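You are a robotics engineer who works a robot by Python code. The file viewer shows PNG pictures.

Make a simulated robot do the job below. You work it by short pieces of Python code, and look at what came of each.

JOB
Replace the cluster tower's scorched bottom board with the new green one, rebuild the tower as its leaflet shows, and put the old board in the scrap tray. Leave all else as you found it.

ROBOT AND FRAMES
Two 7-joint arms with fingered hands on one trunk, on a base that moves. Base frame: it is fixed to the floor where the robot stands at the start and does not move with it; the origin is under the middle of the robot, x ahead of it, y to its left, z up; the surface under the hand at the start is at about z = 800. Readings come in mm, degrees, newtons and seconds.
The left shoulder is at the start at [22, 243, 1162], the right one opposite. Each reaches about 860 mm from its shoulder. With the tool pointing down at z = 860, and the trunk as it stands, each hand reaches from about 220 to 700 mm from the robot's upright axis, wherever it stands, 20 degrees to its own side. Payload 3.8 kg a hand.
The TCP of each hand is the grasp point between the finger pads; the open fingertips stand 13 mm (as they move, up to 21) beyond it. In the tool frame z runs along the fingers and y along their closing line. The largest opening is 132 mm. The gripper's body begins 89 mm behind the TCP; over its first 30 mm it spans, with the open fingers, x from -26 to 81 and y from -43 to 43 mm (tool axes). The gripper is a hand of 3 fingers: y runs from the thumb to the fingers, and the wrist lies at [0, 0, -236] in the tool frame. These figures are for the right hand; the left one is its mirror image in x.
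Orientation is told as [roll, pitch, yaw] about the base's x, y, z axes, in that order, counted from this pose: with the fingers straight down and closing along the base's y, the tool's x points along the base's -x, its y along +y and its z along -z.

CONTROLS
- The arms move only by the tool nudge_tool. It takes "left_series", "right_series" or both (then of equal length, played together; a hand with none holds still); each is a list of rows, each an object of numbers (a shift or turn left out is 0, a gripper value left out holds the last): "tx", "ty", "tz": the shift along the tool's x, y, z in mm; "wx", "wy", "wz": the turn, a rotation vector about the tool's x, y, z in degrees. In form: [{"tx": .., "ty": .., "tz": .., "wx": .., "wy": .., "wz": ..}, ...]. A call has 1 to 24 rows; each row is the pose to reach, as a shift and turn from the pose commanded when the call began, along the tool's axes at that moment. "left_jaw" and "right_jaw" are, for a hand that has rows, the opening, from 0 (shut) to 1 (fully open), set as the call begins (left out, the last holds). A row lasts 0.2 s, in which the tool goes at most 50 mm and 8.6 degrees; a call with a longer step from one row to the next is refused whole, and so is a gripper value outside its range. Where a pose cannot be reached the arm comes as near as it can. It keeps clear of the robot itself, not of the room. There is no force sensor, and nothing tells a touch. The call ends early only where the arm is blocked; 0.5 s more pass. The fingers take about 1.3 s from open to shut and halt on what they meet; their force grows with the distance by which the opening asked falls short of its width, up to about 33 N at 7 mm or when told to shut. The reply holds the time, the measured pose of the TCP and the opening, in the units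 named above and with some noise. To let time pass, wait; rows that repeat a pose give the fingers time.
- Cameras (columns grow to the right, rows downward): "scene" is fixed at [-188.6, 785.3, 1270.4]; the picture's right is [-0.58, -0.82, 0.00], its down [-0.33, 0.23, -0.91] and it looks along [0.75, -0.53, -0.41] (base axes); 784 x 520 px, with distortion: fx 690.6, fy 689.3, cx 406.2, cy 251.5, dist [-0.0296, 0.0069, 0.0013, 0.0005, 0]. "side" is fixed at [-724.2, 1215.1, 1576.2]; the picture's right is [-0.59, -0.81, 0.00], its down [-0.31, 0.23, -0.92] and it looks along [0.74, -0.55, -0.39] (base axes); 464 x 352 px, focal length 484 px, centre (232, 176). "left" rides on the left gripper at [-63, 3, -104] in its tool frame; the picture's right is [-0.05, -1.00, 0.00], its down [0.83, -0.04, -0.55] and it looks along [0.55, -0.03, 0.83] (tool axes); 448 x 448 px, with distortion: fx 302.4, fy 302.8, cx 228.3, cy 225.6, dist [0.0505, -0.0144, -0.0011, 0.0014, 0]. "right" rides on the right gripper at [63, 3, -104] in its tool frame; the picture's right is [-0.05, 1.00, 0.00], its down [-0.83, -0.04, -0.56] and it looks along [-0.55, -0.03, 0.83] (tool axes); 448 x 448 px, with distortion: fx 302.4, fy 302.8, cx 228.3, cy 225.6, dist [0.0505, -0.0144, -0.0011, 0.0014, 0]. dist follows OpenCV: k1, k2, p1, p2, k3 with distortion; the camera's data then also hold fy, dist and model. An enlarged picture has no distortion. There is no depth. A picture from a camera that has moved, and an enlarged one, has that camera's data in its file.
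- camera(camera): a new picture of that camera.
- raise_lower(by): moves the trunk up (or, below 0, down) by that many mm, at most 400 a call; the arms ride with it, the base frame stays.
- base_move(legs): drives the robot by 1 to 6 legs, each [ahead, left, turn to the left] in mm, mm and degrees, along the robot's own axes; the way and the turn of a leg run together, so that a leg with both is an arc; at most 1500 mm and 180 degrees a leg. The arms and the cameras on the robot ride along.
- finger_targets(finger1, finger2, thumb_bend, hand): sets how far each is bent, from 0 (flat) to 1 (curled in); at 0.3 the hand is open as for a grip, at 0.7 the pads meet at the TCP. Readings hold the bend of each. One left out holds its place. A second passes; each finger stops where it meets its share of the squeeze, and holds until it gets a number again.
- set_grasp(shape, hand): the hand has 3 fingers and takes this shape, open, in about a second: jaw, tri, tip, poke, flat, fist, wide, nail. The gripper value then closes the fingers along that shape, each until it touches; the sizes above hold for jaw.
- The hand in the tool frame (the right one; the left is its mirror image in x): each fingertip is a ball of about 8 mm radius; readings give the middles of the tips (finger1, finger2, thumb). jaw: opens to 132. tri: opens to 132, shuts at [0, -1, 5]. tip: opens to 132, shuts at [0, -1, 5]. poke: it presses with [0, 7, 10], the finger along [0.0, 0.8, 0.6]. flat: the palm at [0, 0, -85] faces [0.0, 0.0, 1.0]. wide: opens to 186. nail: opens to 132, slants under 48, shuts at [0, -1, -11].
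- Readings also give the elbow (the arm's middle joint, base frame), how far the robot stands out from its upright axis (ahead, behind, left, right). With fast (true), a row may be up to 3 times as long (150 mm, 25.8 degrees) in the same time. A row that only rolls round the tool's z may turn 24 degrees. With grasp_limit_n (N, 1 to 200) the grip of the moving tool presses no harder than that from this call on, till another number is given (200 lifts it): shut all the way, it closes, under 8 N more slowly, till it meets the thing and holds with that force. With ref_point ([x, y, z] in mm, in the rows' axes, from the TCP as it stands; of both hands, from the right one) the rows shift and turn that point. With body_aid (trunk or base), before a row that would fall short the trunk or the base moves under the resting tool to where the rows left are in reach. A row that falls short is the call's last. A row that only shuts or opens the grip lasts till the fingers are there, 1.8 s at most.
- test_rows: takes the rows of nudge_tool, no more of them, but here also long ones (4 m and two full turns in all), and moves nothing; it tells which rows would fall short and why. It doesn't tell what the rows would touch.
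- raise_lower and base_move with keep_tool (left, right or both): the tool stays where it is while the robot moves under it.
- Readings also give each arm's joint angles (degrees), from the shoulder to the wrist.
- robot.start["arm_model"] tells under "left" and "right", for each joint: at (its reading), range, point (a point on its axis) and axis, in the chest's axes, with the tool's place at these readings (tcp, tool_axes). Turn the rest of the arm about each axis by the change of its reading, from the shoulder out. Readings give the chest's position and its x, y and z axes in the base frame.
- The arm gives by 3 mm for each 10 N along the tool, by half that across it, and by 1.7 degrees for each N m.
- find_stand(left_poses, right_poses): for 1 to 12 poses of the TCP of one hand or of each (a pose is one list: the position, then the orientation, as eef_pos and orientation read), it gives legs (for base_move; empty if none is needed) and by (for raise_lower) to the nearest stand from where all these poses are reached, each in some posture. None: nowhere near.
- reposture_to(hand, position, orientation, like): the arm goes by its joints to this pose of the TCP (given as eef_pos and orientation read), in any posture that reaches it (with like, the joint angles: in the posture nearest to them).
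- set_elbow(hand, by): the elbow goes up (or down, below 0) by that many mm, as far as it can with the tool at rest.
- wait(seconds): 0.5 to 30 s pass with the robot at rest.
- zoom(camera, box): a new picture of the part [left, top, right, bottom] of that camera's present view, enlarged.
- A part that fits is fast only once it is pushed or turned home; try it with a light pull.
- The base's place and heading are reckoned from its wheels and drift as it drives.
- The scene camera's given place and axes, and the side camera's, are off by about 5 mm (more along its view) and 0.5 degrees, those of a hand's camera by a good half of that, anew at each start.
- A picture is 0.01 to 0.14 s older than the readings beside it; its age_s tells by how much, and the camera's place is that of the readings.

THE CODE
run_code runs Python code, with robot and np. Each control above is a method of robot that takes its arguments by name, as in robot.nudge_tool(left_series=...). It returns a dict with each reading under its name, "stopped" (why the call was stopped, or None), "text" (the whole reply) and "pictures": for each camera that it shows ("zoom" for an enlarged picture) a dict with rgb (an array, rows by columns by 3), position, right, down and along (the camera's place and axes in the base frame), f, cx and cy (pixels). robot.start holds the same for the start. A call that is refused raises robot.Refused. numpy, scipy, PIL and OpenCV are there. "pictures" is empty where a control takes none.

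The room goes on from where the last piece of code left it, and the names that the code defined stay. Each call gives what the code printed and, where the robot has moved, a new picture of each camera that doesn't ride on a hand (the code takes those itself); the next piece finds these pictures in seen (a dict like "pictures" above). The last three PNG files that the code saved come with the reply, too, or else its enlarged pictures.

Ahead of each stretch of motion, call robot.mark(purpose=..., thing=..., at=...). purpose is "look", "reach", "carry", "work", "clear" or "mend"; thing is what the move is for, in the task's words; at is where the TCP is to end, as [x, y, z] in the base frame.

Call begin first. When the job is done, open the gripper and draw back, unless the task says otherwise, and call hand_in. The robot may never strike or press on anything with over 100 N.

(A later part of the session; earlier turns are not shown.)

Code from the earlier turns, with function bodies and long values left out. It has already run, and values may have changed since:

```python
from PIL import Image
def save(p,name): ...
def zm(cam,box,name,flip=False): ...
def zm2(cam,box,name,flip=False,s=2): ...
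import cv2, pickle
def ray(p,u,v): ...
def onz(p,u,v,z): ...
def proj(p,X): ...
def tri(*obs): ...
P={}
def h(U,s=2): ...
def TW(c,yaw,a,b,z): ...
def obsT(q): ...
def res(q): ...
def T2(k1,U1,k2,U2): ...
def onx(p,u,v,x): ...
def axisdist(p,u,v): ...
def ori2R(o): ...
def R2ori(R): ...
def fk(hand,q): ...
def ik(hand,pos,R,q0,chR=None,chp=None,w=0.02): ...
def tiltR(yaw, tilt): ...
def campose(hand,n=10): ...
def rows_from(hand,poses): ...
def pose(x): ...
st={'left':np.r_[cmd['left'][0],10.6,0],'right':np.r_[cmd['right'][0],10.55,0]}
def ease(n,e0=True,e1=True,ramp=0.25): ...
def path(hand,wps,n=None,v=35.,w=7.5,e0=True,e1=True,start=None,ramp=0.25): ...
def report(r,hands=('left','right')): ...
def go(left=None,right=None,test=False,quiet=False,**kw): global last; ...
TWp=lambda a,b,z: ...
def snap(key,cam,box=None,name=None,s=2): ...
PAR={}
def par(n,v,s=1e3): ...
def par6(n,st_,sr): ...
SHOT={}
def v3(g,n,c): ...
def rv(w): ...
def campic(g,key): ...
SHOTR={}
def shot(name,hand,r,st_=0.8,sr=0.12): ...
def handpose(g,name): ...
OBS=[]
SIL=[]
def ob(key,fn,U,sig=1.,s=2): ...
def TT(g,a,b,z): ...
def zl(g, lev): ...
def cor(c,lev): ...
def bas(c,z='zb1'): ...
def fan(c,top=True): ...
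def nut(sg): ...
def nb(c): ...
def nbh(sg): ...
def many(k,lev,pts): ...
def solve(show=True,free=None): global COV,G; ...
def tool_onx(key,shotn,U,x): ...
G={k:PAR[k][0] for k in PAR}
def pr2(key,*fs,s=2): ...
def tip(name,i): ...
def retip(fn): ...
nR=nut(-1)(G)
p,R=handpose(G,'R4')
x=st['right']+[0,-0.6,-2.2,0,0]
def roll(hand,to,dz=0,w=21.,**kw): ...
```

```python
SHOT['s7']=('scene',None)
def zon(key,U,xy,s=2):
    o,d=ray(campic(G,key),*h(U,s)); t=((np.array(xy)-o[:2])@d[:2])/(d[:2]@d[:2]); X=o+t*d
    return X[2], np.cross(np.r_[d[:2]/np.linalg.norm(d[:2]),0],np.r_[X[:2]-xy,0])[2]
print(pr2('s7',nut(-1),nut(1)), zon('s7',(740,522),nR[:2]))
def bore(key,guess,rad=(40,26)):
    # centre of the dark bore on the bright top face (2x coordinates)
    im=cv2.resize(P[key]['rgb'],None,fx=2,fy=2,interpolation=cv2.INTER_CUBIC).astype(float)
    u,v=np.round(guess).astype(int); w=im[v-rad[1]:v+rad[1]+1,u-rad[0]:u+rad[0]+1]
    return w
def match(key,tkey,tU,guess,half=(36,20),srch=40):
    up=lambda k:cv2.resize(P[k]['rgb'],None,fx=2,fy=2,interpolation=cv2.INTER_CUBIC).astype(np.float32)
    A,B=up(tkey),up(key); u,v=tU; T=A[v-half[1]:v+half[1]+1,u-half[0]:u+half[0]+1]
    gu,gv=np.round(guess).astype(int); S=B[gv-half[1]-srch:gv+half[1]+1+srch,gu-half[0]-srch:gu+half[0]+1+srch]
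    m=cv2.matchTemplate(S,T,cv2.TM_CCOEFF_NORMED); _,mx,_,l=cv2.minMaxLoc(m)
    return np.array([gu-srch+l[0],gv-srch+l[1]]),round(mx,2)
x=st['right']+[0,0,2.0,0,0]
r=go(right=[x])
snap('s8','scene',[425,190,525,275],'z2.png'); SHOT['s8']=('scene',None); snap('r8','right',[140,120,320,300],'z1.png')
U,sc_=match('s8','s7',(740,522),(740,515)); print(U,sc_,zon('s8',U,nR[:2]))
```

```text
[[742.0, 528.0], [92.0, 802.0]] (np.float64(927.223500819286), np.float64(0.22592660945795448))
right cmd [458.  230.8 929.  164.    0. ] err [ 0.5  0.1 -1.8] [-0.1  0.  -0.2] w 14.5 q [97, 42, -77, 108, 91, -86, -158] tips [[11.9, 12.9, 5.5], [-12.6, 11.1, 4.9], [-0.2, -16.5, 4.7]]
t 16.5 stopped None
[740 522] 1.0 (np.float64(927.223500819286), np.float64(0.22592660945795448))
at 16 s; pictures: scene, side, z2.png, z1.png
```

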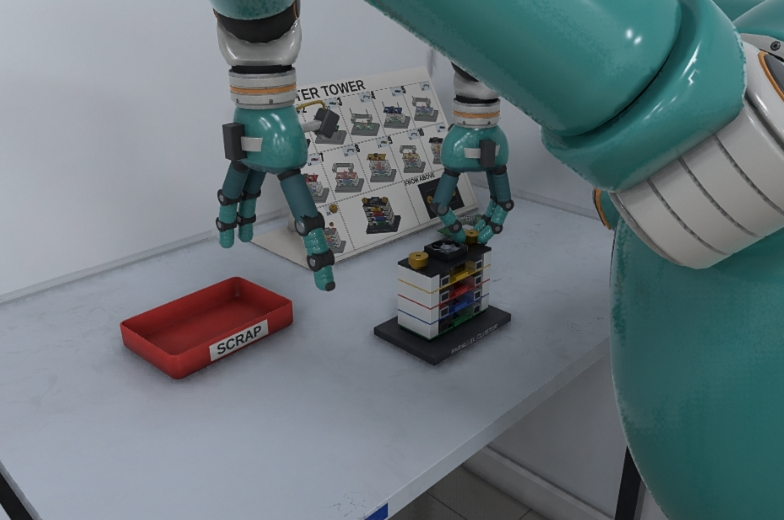

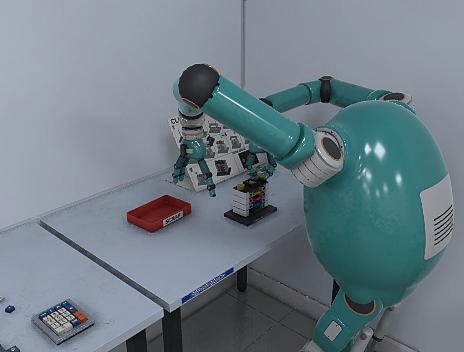

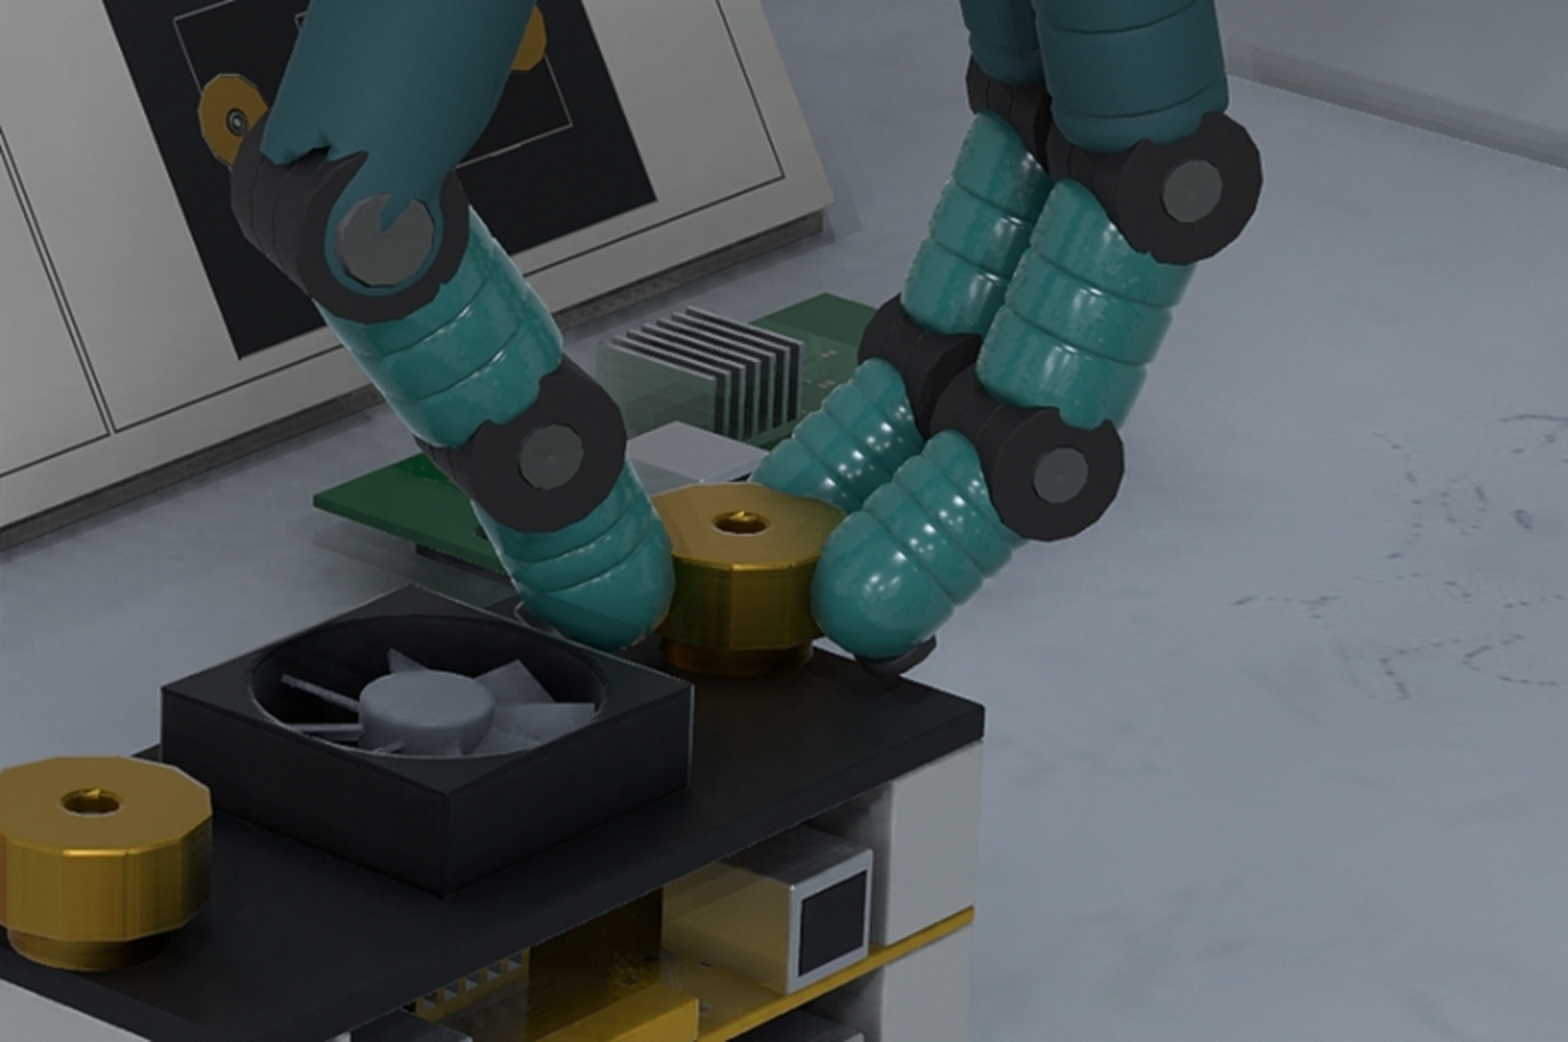

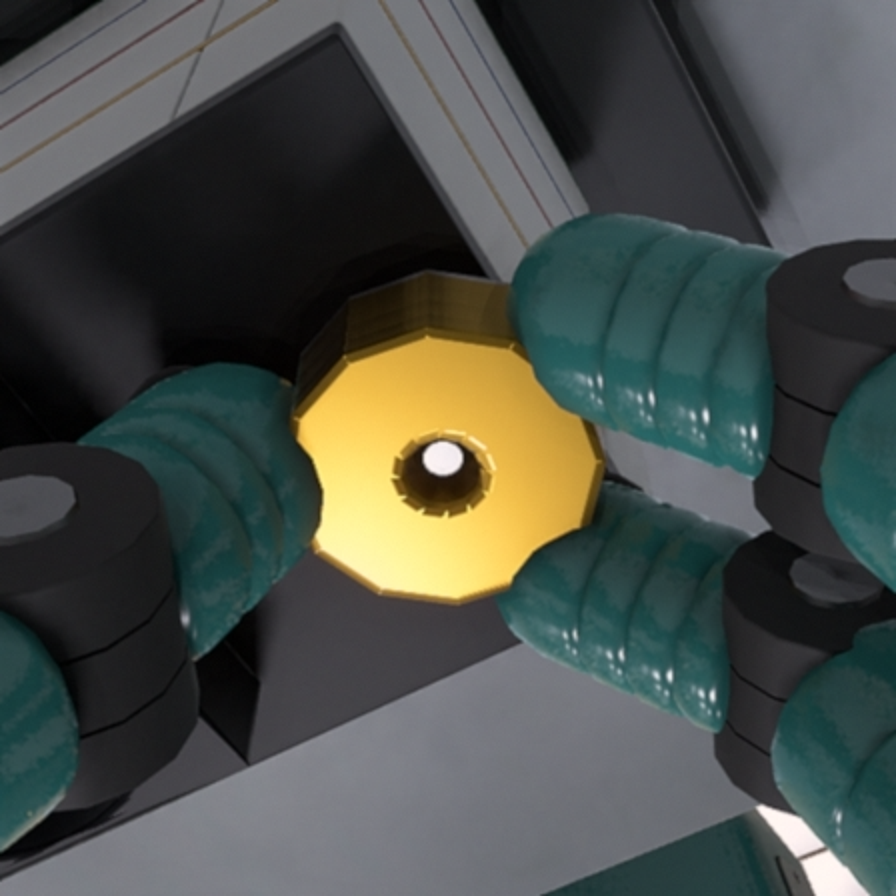

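```python
def back(hand,to,z_to,lift=7.,jaw=0.25,xy=None):
    x=st[hand].copy(); y=x.copy(); y[3]=to; y[2]=z_to
    if xy is not None: y[:2]=xy
    Y=path(hand,[y],w=21,ramp=0.15); n=len(Y); top=max(x[2],z_to)+lift
    s=(Y[:,3]-x[3])/(to-x[3])
    Y[:,2]=np.minimum(top,np.minimum(x[2]+2+(top-x[2])*s/0.12, z_to+(top-z_to)*(1-s)/0.12))
    Y=np.vstack([x+[0,0,0.3,0,0],Y])
    return go(**{hand:Y,hand+'_jaw':jaw},quiet=True)
def shut(hand,f=22,n=1,**kw):
    return go(**{hand:[st[hand]]*n,hand+'_jaw':0.0},grasp_limit_n=f,quiet=True,**kw)
try:
    r=back('right',-140,927.7,lift=5); report(r,['right'])
    snap('r9','right',[140,120,320,300],'z1.png')
except robot.Refused as e: print('refused',e)
```

```text
refused row 15 steps farther than a row can; nothing moved
at 16 s; pictures: scene, side
```

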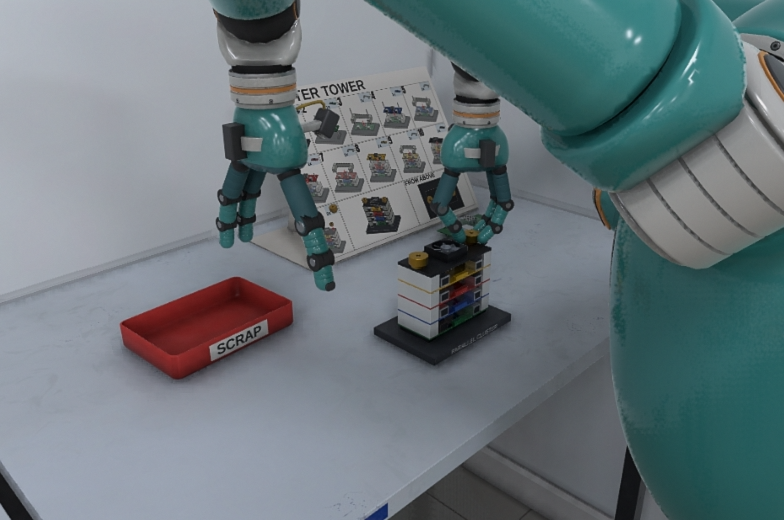

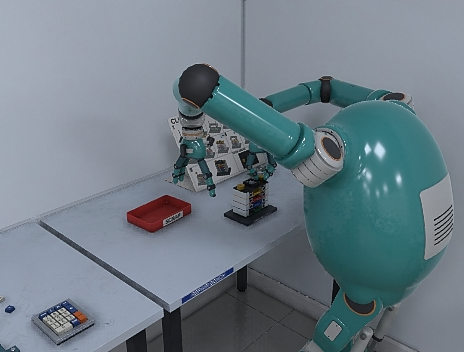

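```python
def back(hand,to,z_to,lift=6.,jaw=0.25,xy=None):
    x=st[hand].copy(); y=x.copy(); y[3]=to; y[2]=z_to
    if xy is not None: y[:2]=xy
    top=max(x[2],z_to)+lift; sg=np.sign(to-x[3])
    a=x+[0,0,0.3,0,0]; b=x.copy(); b[2]=top; b[3]+=8*sg; b[:2]=y[:2]
    c=y.copy(); c[2]=top; c[3]-=10*sg; d=y.copy(); d[2]=z_to+(top-z_to)*0.35; d[3]-=2*sg
    n=int(np.ceil((abs(c[3]-b[3])-30)/23.5)); mid=np.linspace(b[3]+15*sg,c[3]-15*sg,n+1)
    Y=[a,b]+[np.r_[b[:3],m,b[4]] for m in mid]+[c,d,y]
    return go(**{hand:Y,hand+'_jaw':jaw},quiet=True)
r=back('right',-140,927.7,lift=5); report(r,['right'])
snap('r9','right',[140,120,320,300],'z1.png');
```

```text
right cmd [ 458.   230.8  927.7 -140.     0. ] err [-0.  -1.3  0.7] [ 0.   0.3 -0.1] w 32.5 q [100, 43, -80, 108, 93, -82, 146] tips [[12.1, 24.2, 5.0], [-11.7, 24.0, 4.4], [0.0, -24.4, 4.3]]
t 21.2 stopped None
at 21 s; pictures: scene, side, z1.png
```

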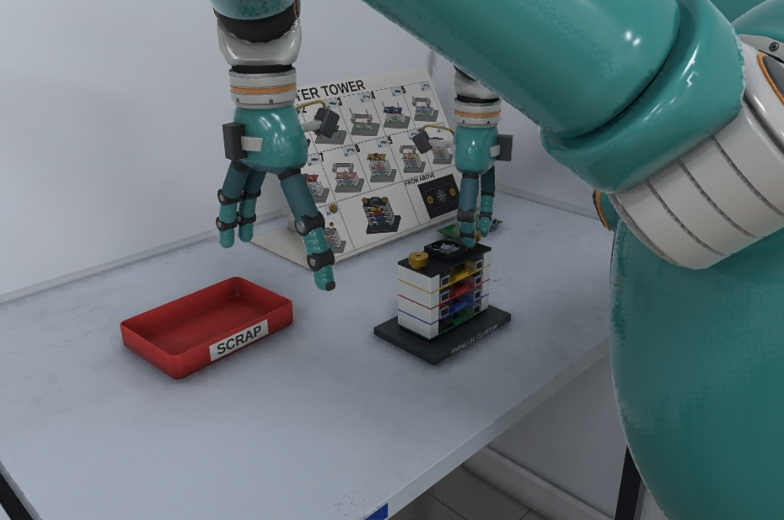

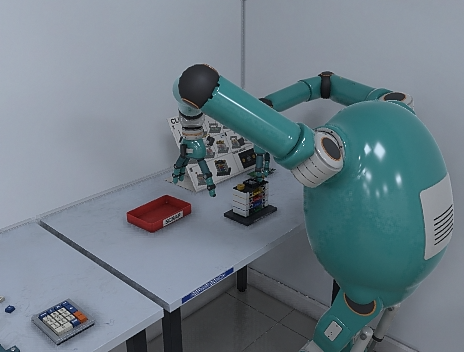

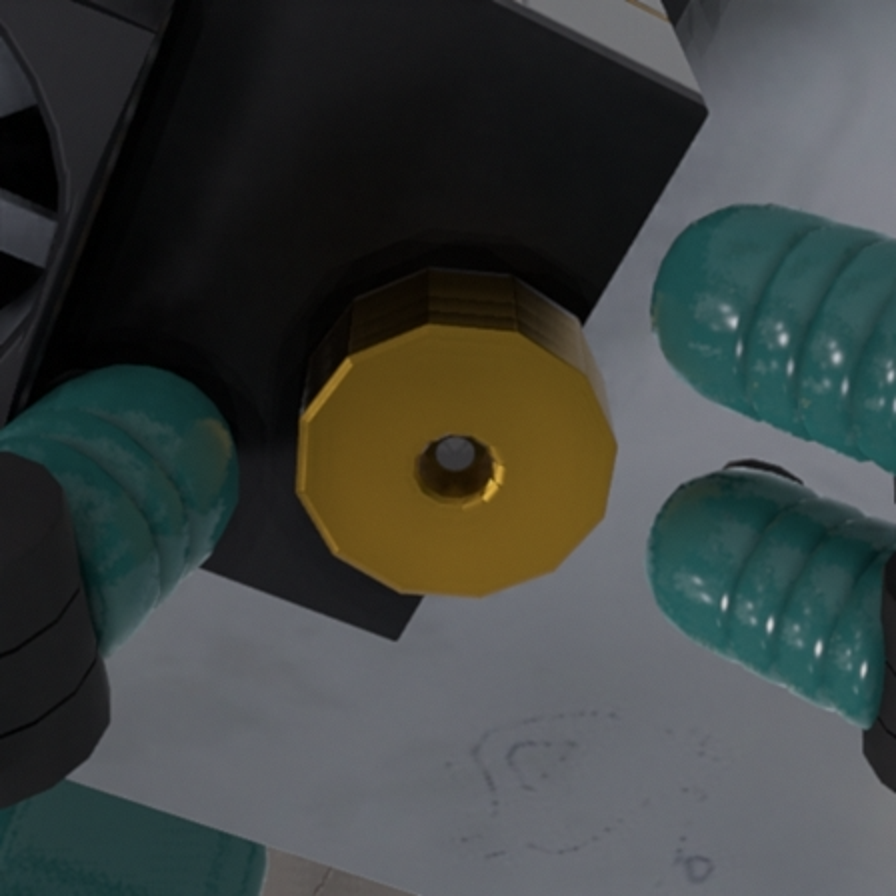

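```python
def stroke(hand,to,dz,f=15,jaw=0.0):
    x=st[hand].copy(); sg=np.sign(to-x[3])
    a=x+[0,0,dz/2,5*sg,0]; b=x+[0,0,dz,13*sg,0]
    n=int(np.ceil((abs(to-b[3])-15-24)/23.5)); mid=np.linspace(b[3]+15*sg,to-24*sg,n+1)
    Y=[x,x,a,b]+[np.r_[b[:3],m,b[4]] for m in list(mid)+[to-8*sg,to]]
    return go(**{hand:Y,hand+'_jaw':jaw},grasp_limit_n=f,quiet=True)
def nutz(name=None,box=[425,190,525,275],tk='s7',tU=(740,522),xy=None,guess=None):
    snap('tmp','scene',box,name); SHOT['tmp']=('scene',None)
    U,sc_=match('tmp',tk,tU,guess if guess is not None else (tU[0],tU[1]-20),srch=50); return U,sc_,np.round(zon('tmp',U,nR[:2] if xy is None else xy),2)
r=stroke('right',166,2.2); report(r,['right'])
print(nutz('z2.png')); snap('r10','right',[140,120,320,300],'z1.png');
```

```text
right cmd [458.  230.8 929.9 166.    0. ] err [ 1.6 -0.8  0.2] [0. 0. 0.] w 16.1 q [97, 43, -77, 108, 91, -85, -160] tips [[11.5, 15.3, 4.8], [-11.7, 14.2, 4.6], [0.9, -17.8, 3.5]]
t 26.0 stopped None
(array([744, 517]), 0.9, array([927.84,  -0.19]))
at 26 s; pictures: scene, side, z2.png, z1.png
```

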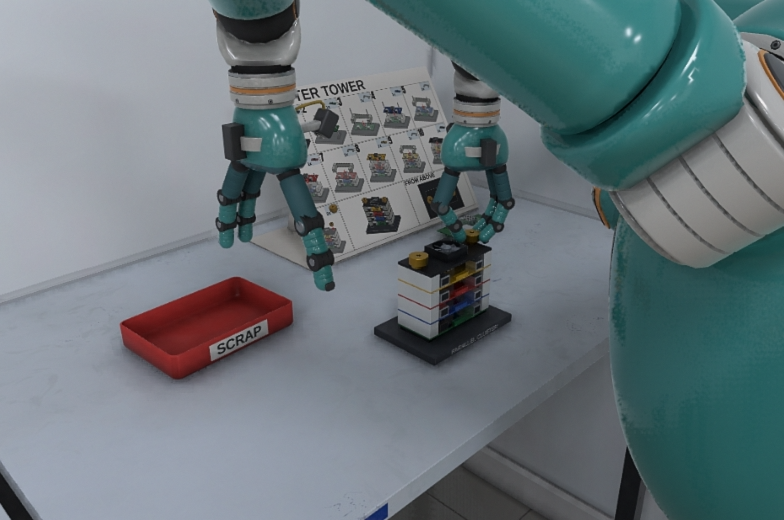

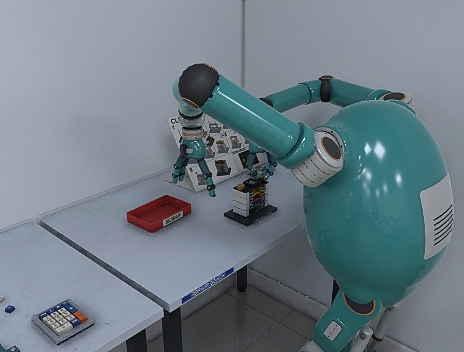

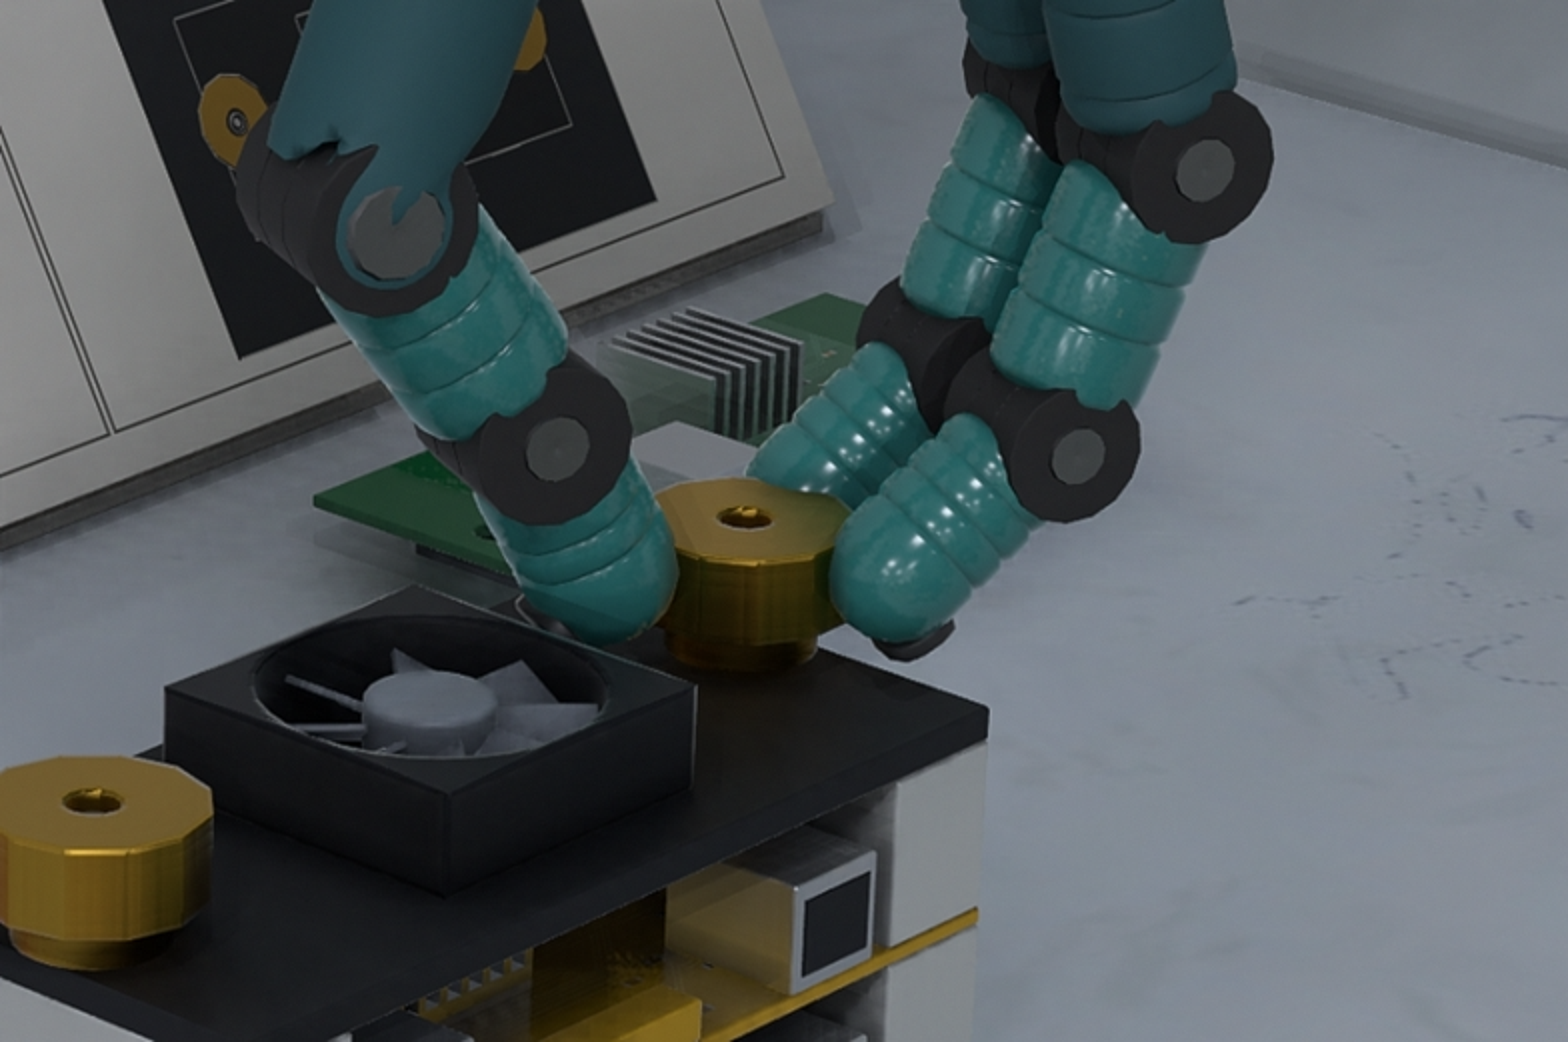

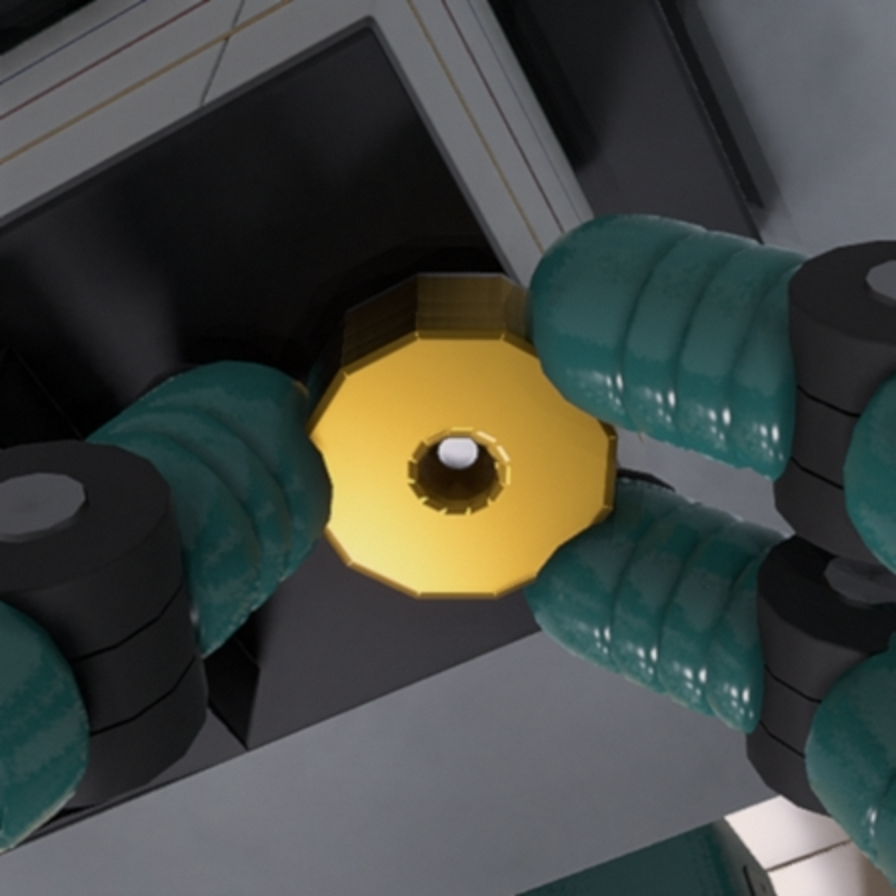

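```python
def towershift():
    snap('tmp2','scene',[370,205,530,371]); return [(match('tmp2','s6',U,U,half=(30,30),srch=25)[0]-U).tolist() for U in [(307,768),(687,1005),(1166,683),(457,357)]]
zn=927.84; hist=[]
for i in range(2):
    back('right',-142,zn+0.4,lift=5)
    r=stroke('right',167,2.0,f=18)
    U,sc_,(z,lat)=nutz('z2.png'); print(i,U,sc_,z,lat,'rise',round(z-zn,2),towershift(),r['right_width'],r['right_joint angles'][6],r['clock'],r['stopped'])
    d=z-zn; zn=z
    if abs(d-0.68)>0.3 or sc_<0.7 or r['stopped']: break
snap('r11','right',[140,120,320,300],'z1.png');
```

```text
0 [746 511] 0.96 928.56 -0.38 rise 0.72 [[1, -1], [0, 0], [2, 1], [1, 0]] 14.8 -161.1 35.5 None
1 [744 505] 0.9 929.26 -0.13 rise 0.7 [[1, -1], [0, 0], [2, 1], [-1, 1]] 15.4 -161.3 45.2 None
at 45 s; pictures: scene, side, z2.png, z1.png
```

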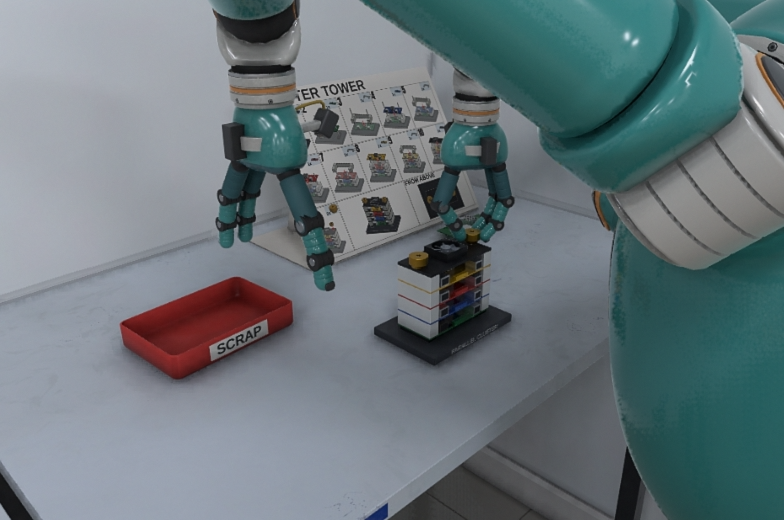

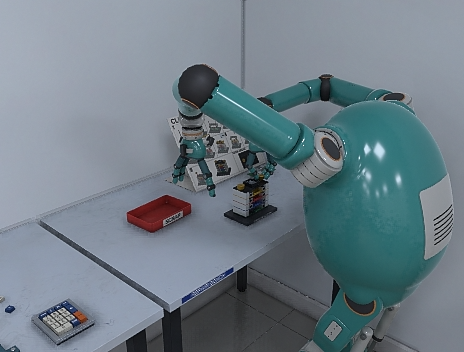

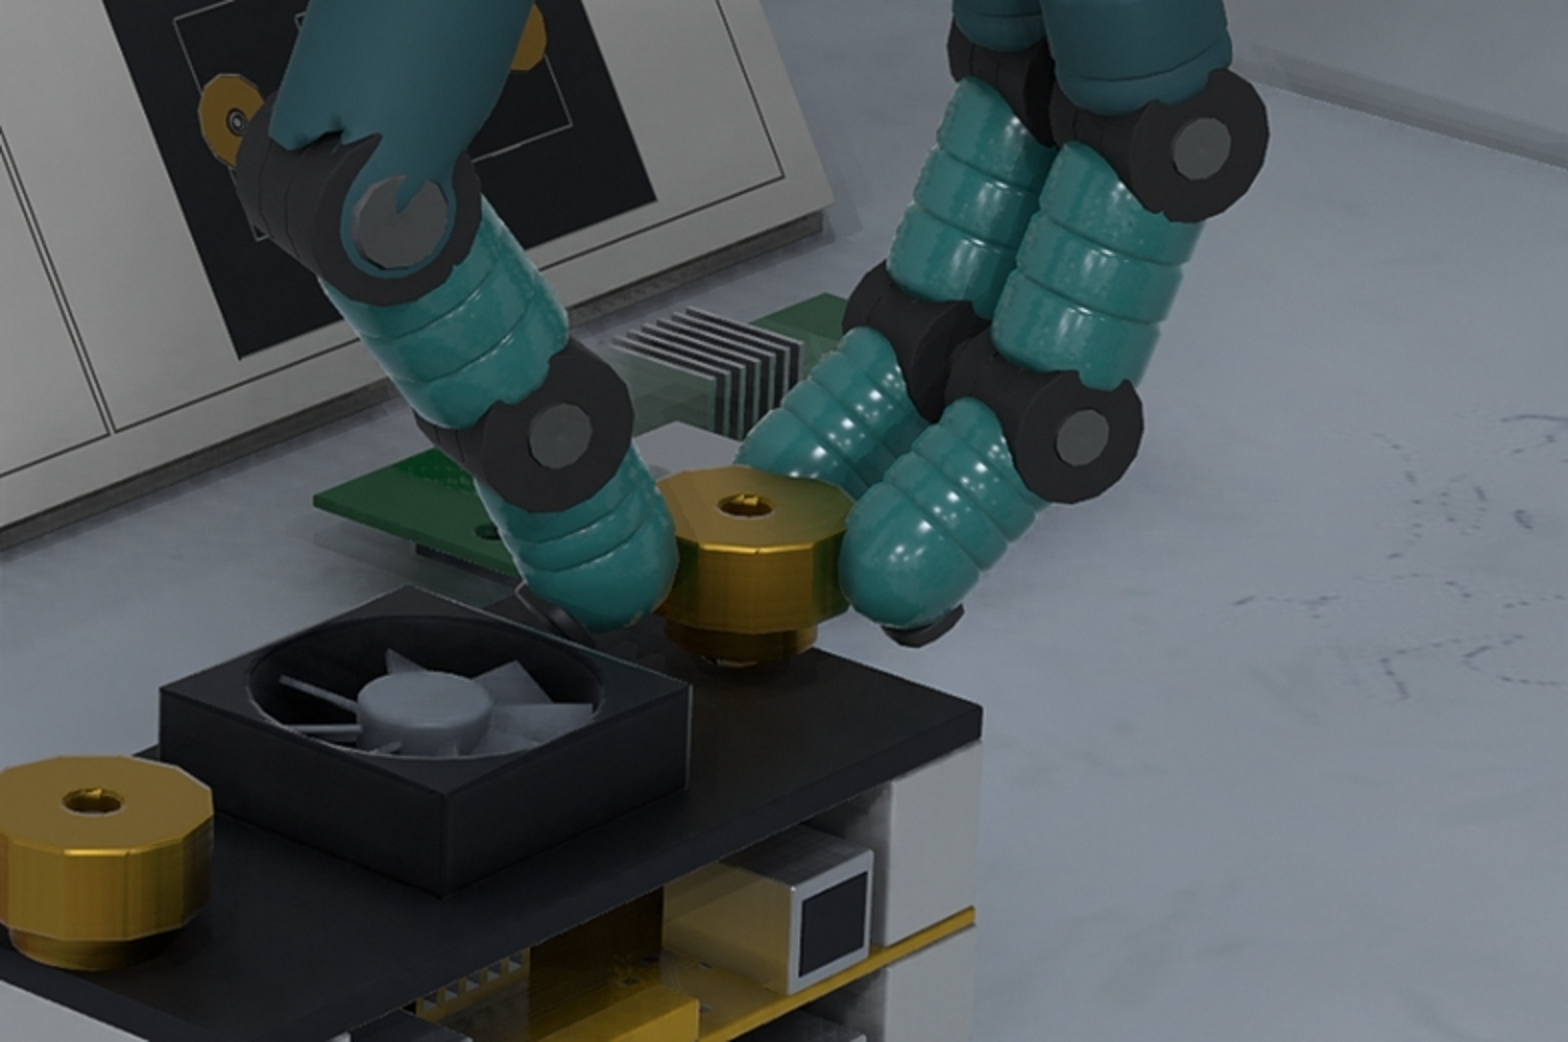

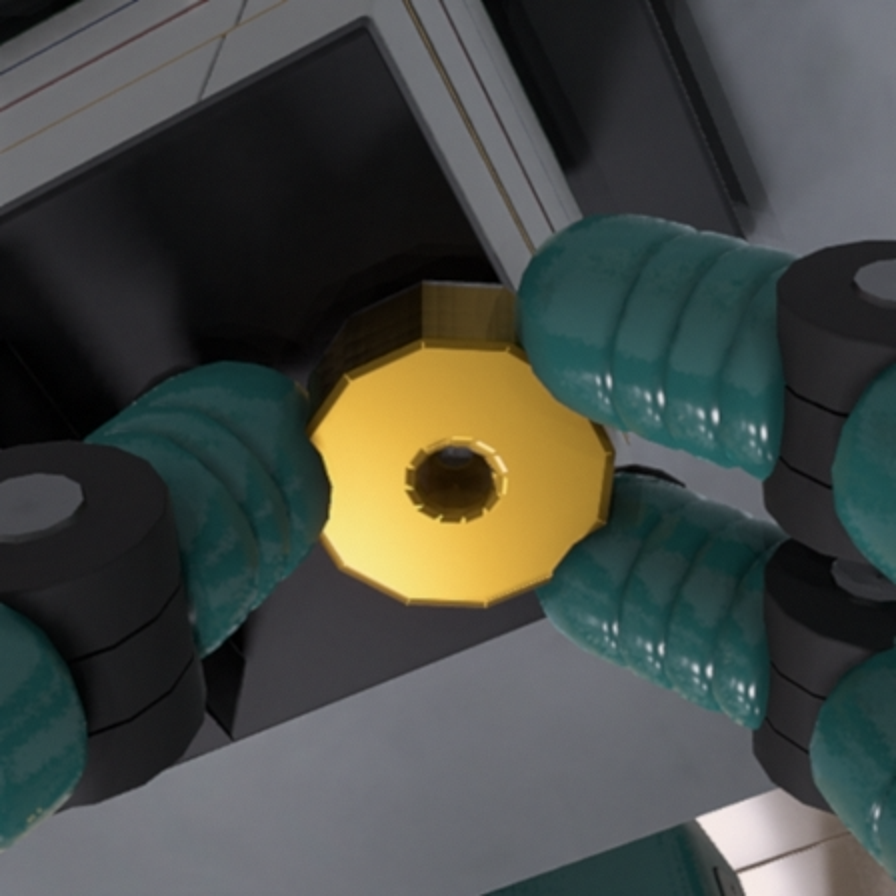

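```python
for i in range(3):
    a0=-146 if zn<930.5 else -158
    back('right',a0,zn+0.2,lift=4.5,jaw=0.24)
    r=stroke('right',171,2.0,f=18)
    U,sc_,(z,lat)=nutz('z2.png',guess=U); print(i,U,sc_,z,lat,'rise',round(z-zn,2),towershift(),r['right_width'],r['right_joint angles'][6],r['clock'],r['stopped'])
    d=z-zn; zn=z
    if abs(d-0.72)>0.3 or sc_<0.7 or r['stopped']: break
snap('r11','right',[140,120,320,300],'z1.png');
```

```text
0 [747 484] 0.96 931.75 -0.36 rise 2.49 [[1, -1], [0, 0], [2, 1], [-1, 1]] 15.3 -165.2 54.7 None
at 55 s; pictures: scene, side, z2.png, z1.png
```

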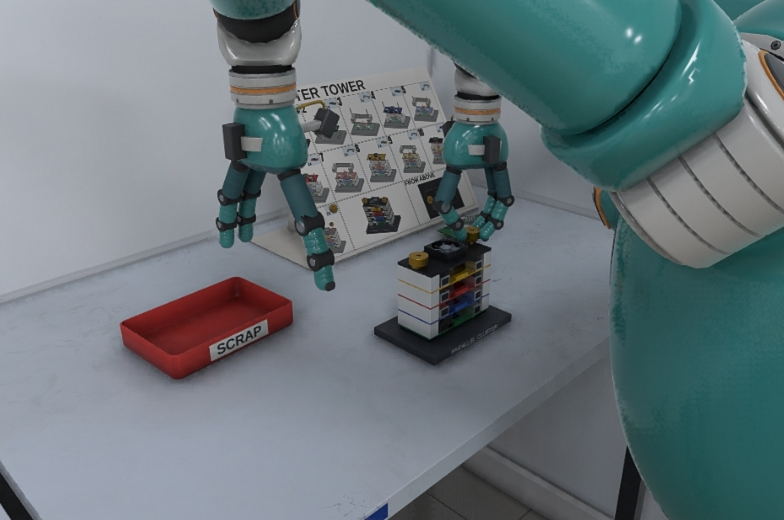

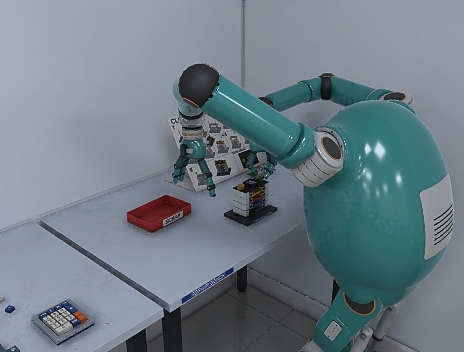

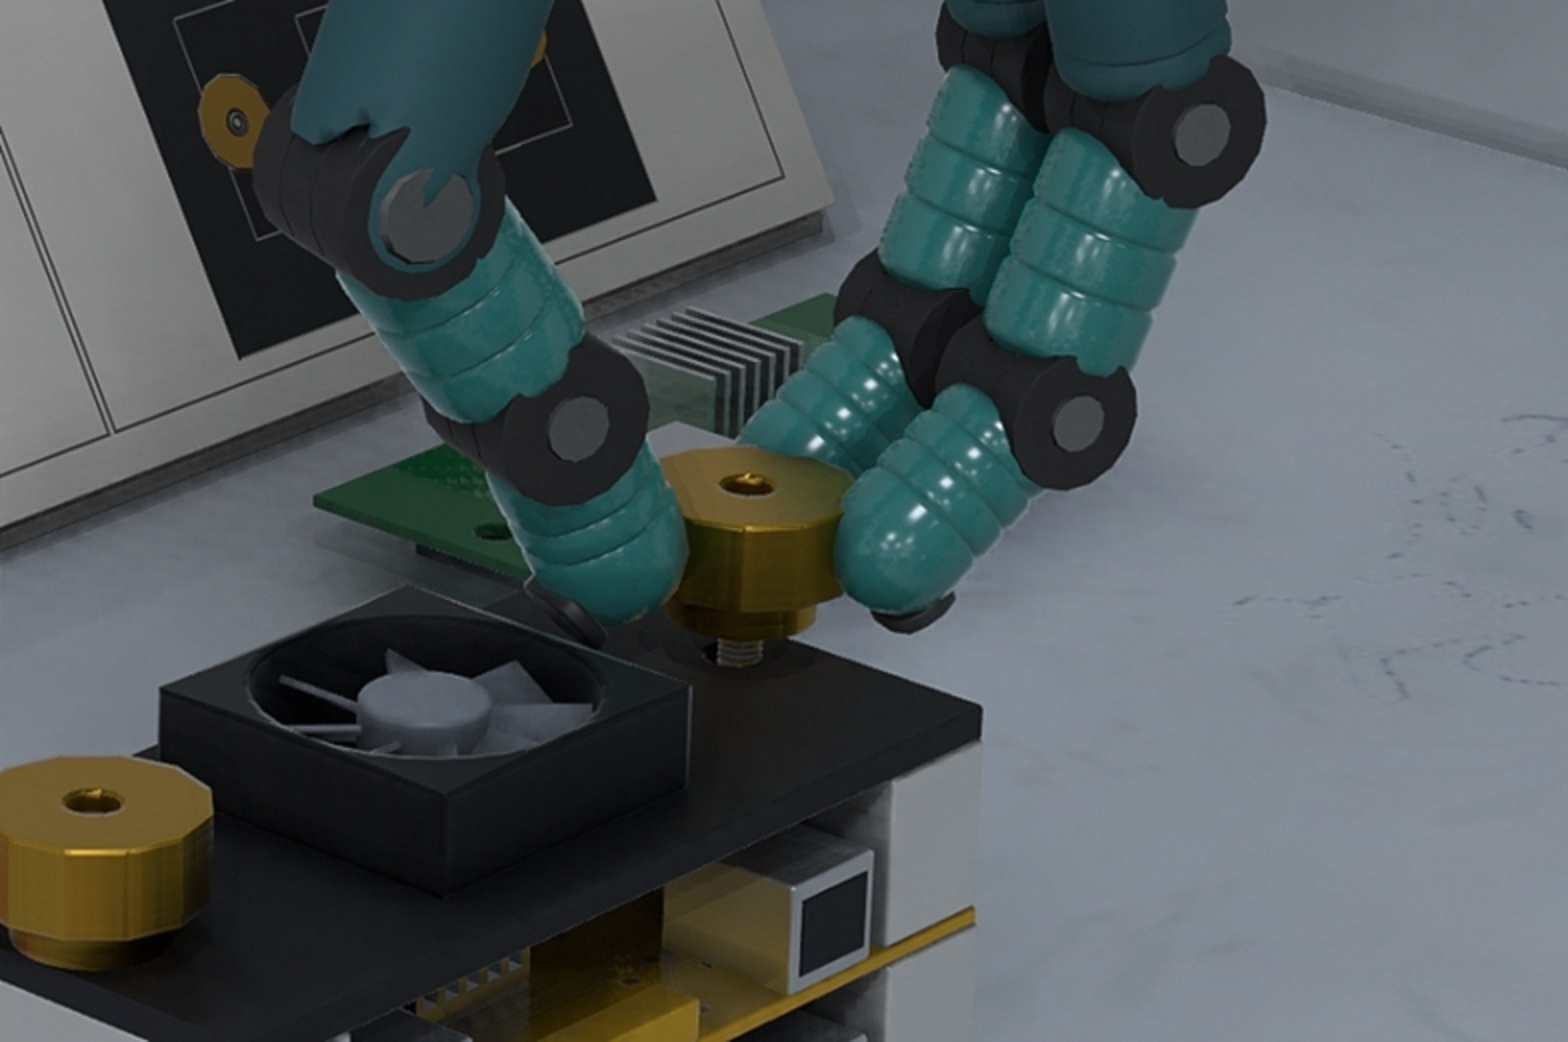

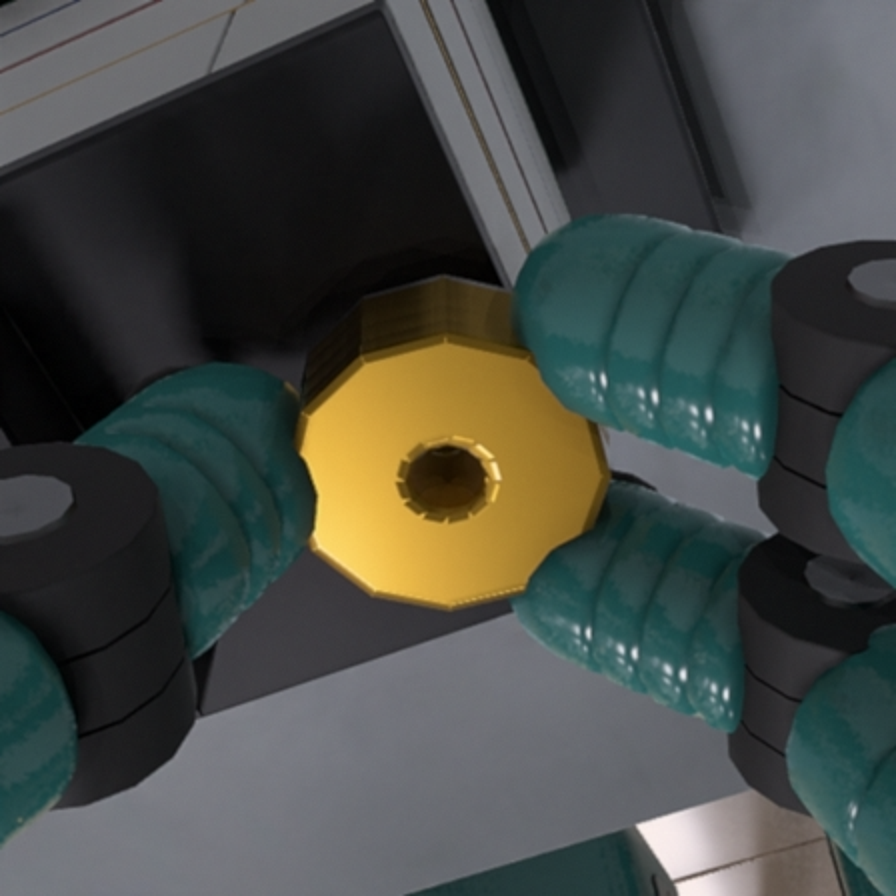

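```python
SHOT['r2']=('right','R2')
snap('s_mark','scene',[485,265,545,305],'z1.png'); SHOT['s_mark']=('scene',None)
Image.fromarray(P['r3']['rgb'][60:180,330:448]).resize((118*8,120*8),Image.BICUBIC).save('z2.png')
Image.fromarray(P['r2']['rgb'][180:250,190:290]).resize((100*10,70*10),Image.BICUBIC).save('z3.png')
```

```text
at 55 s; pictures: z1.png, z2.png, z3.png
```

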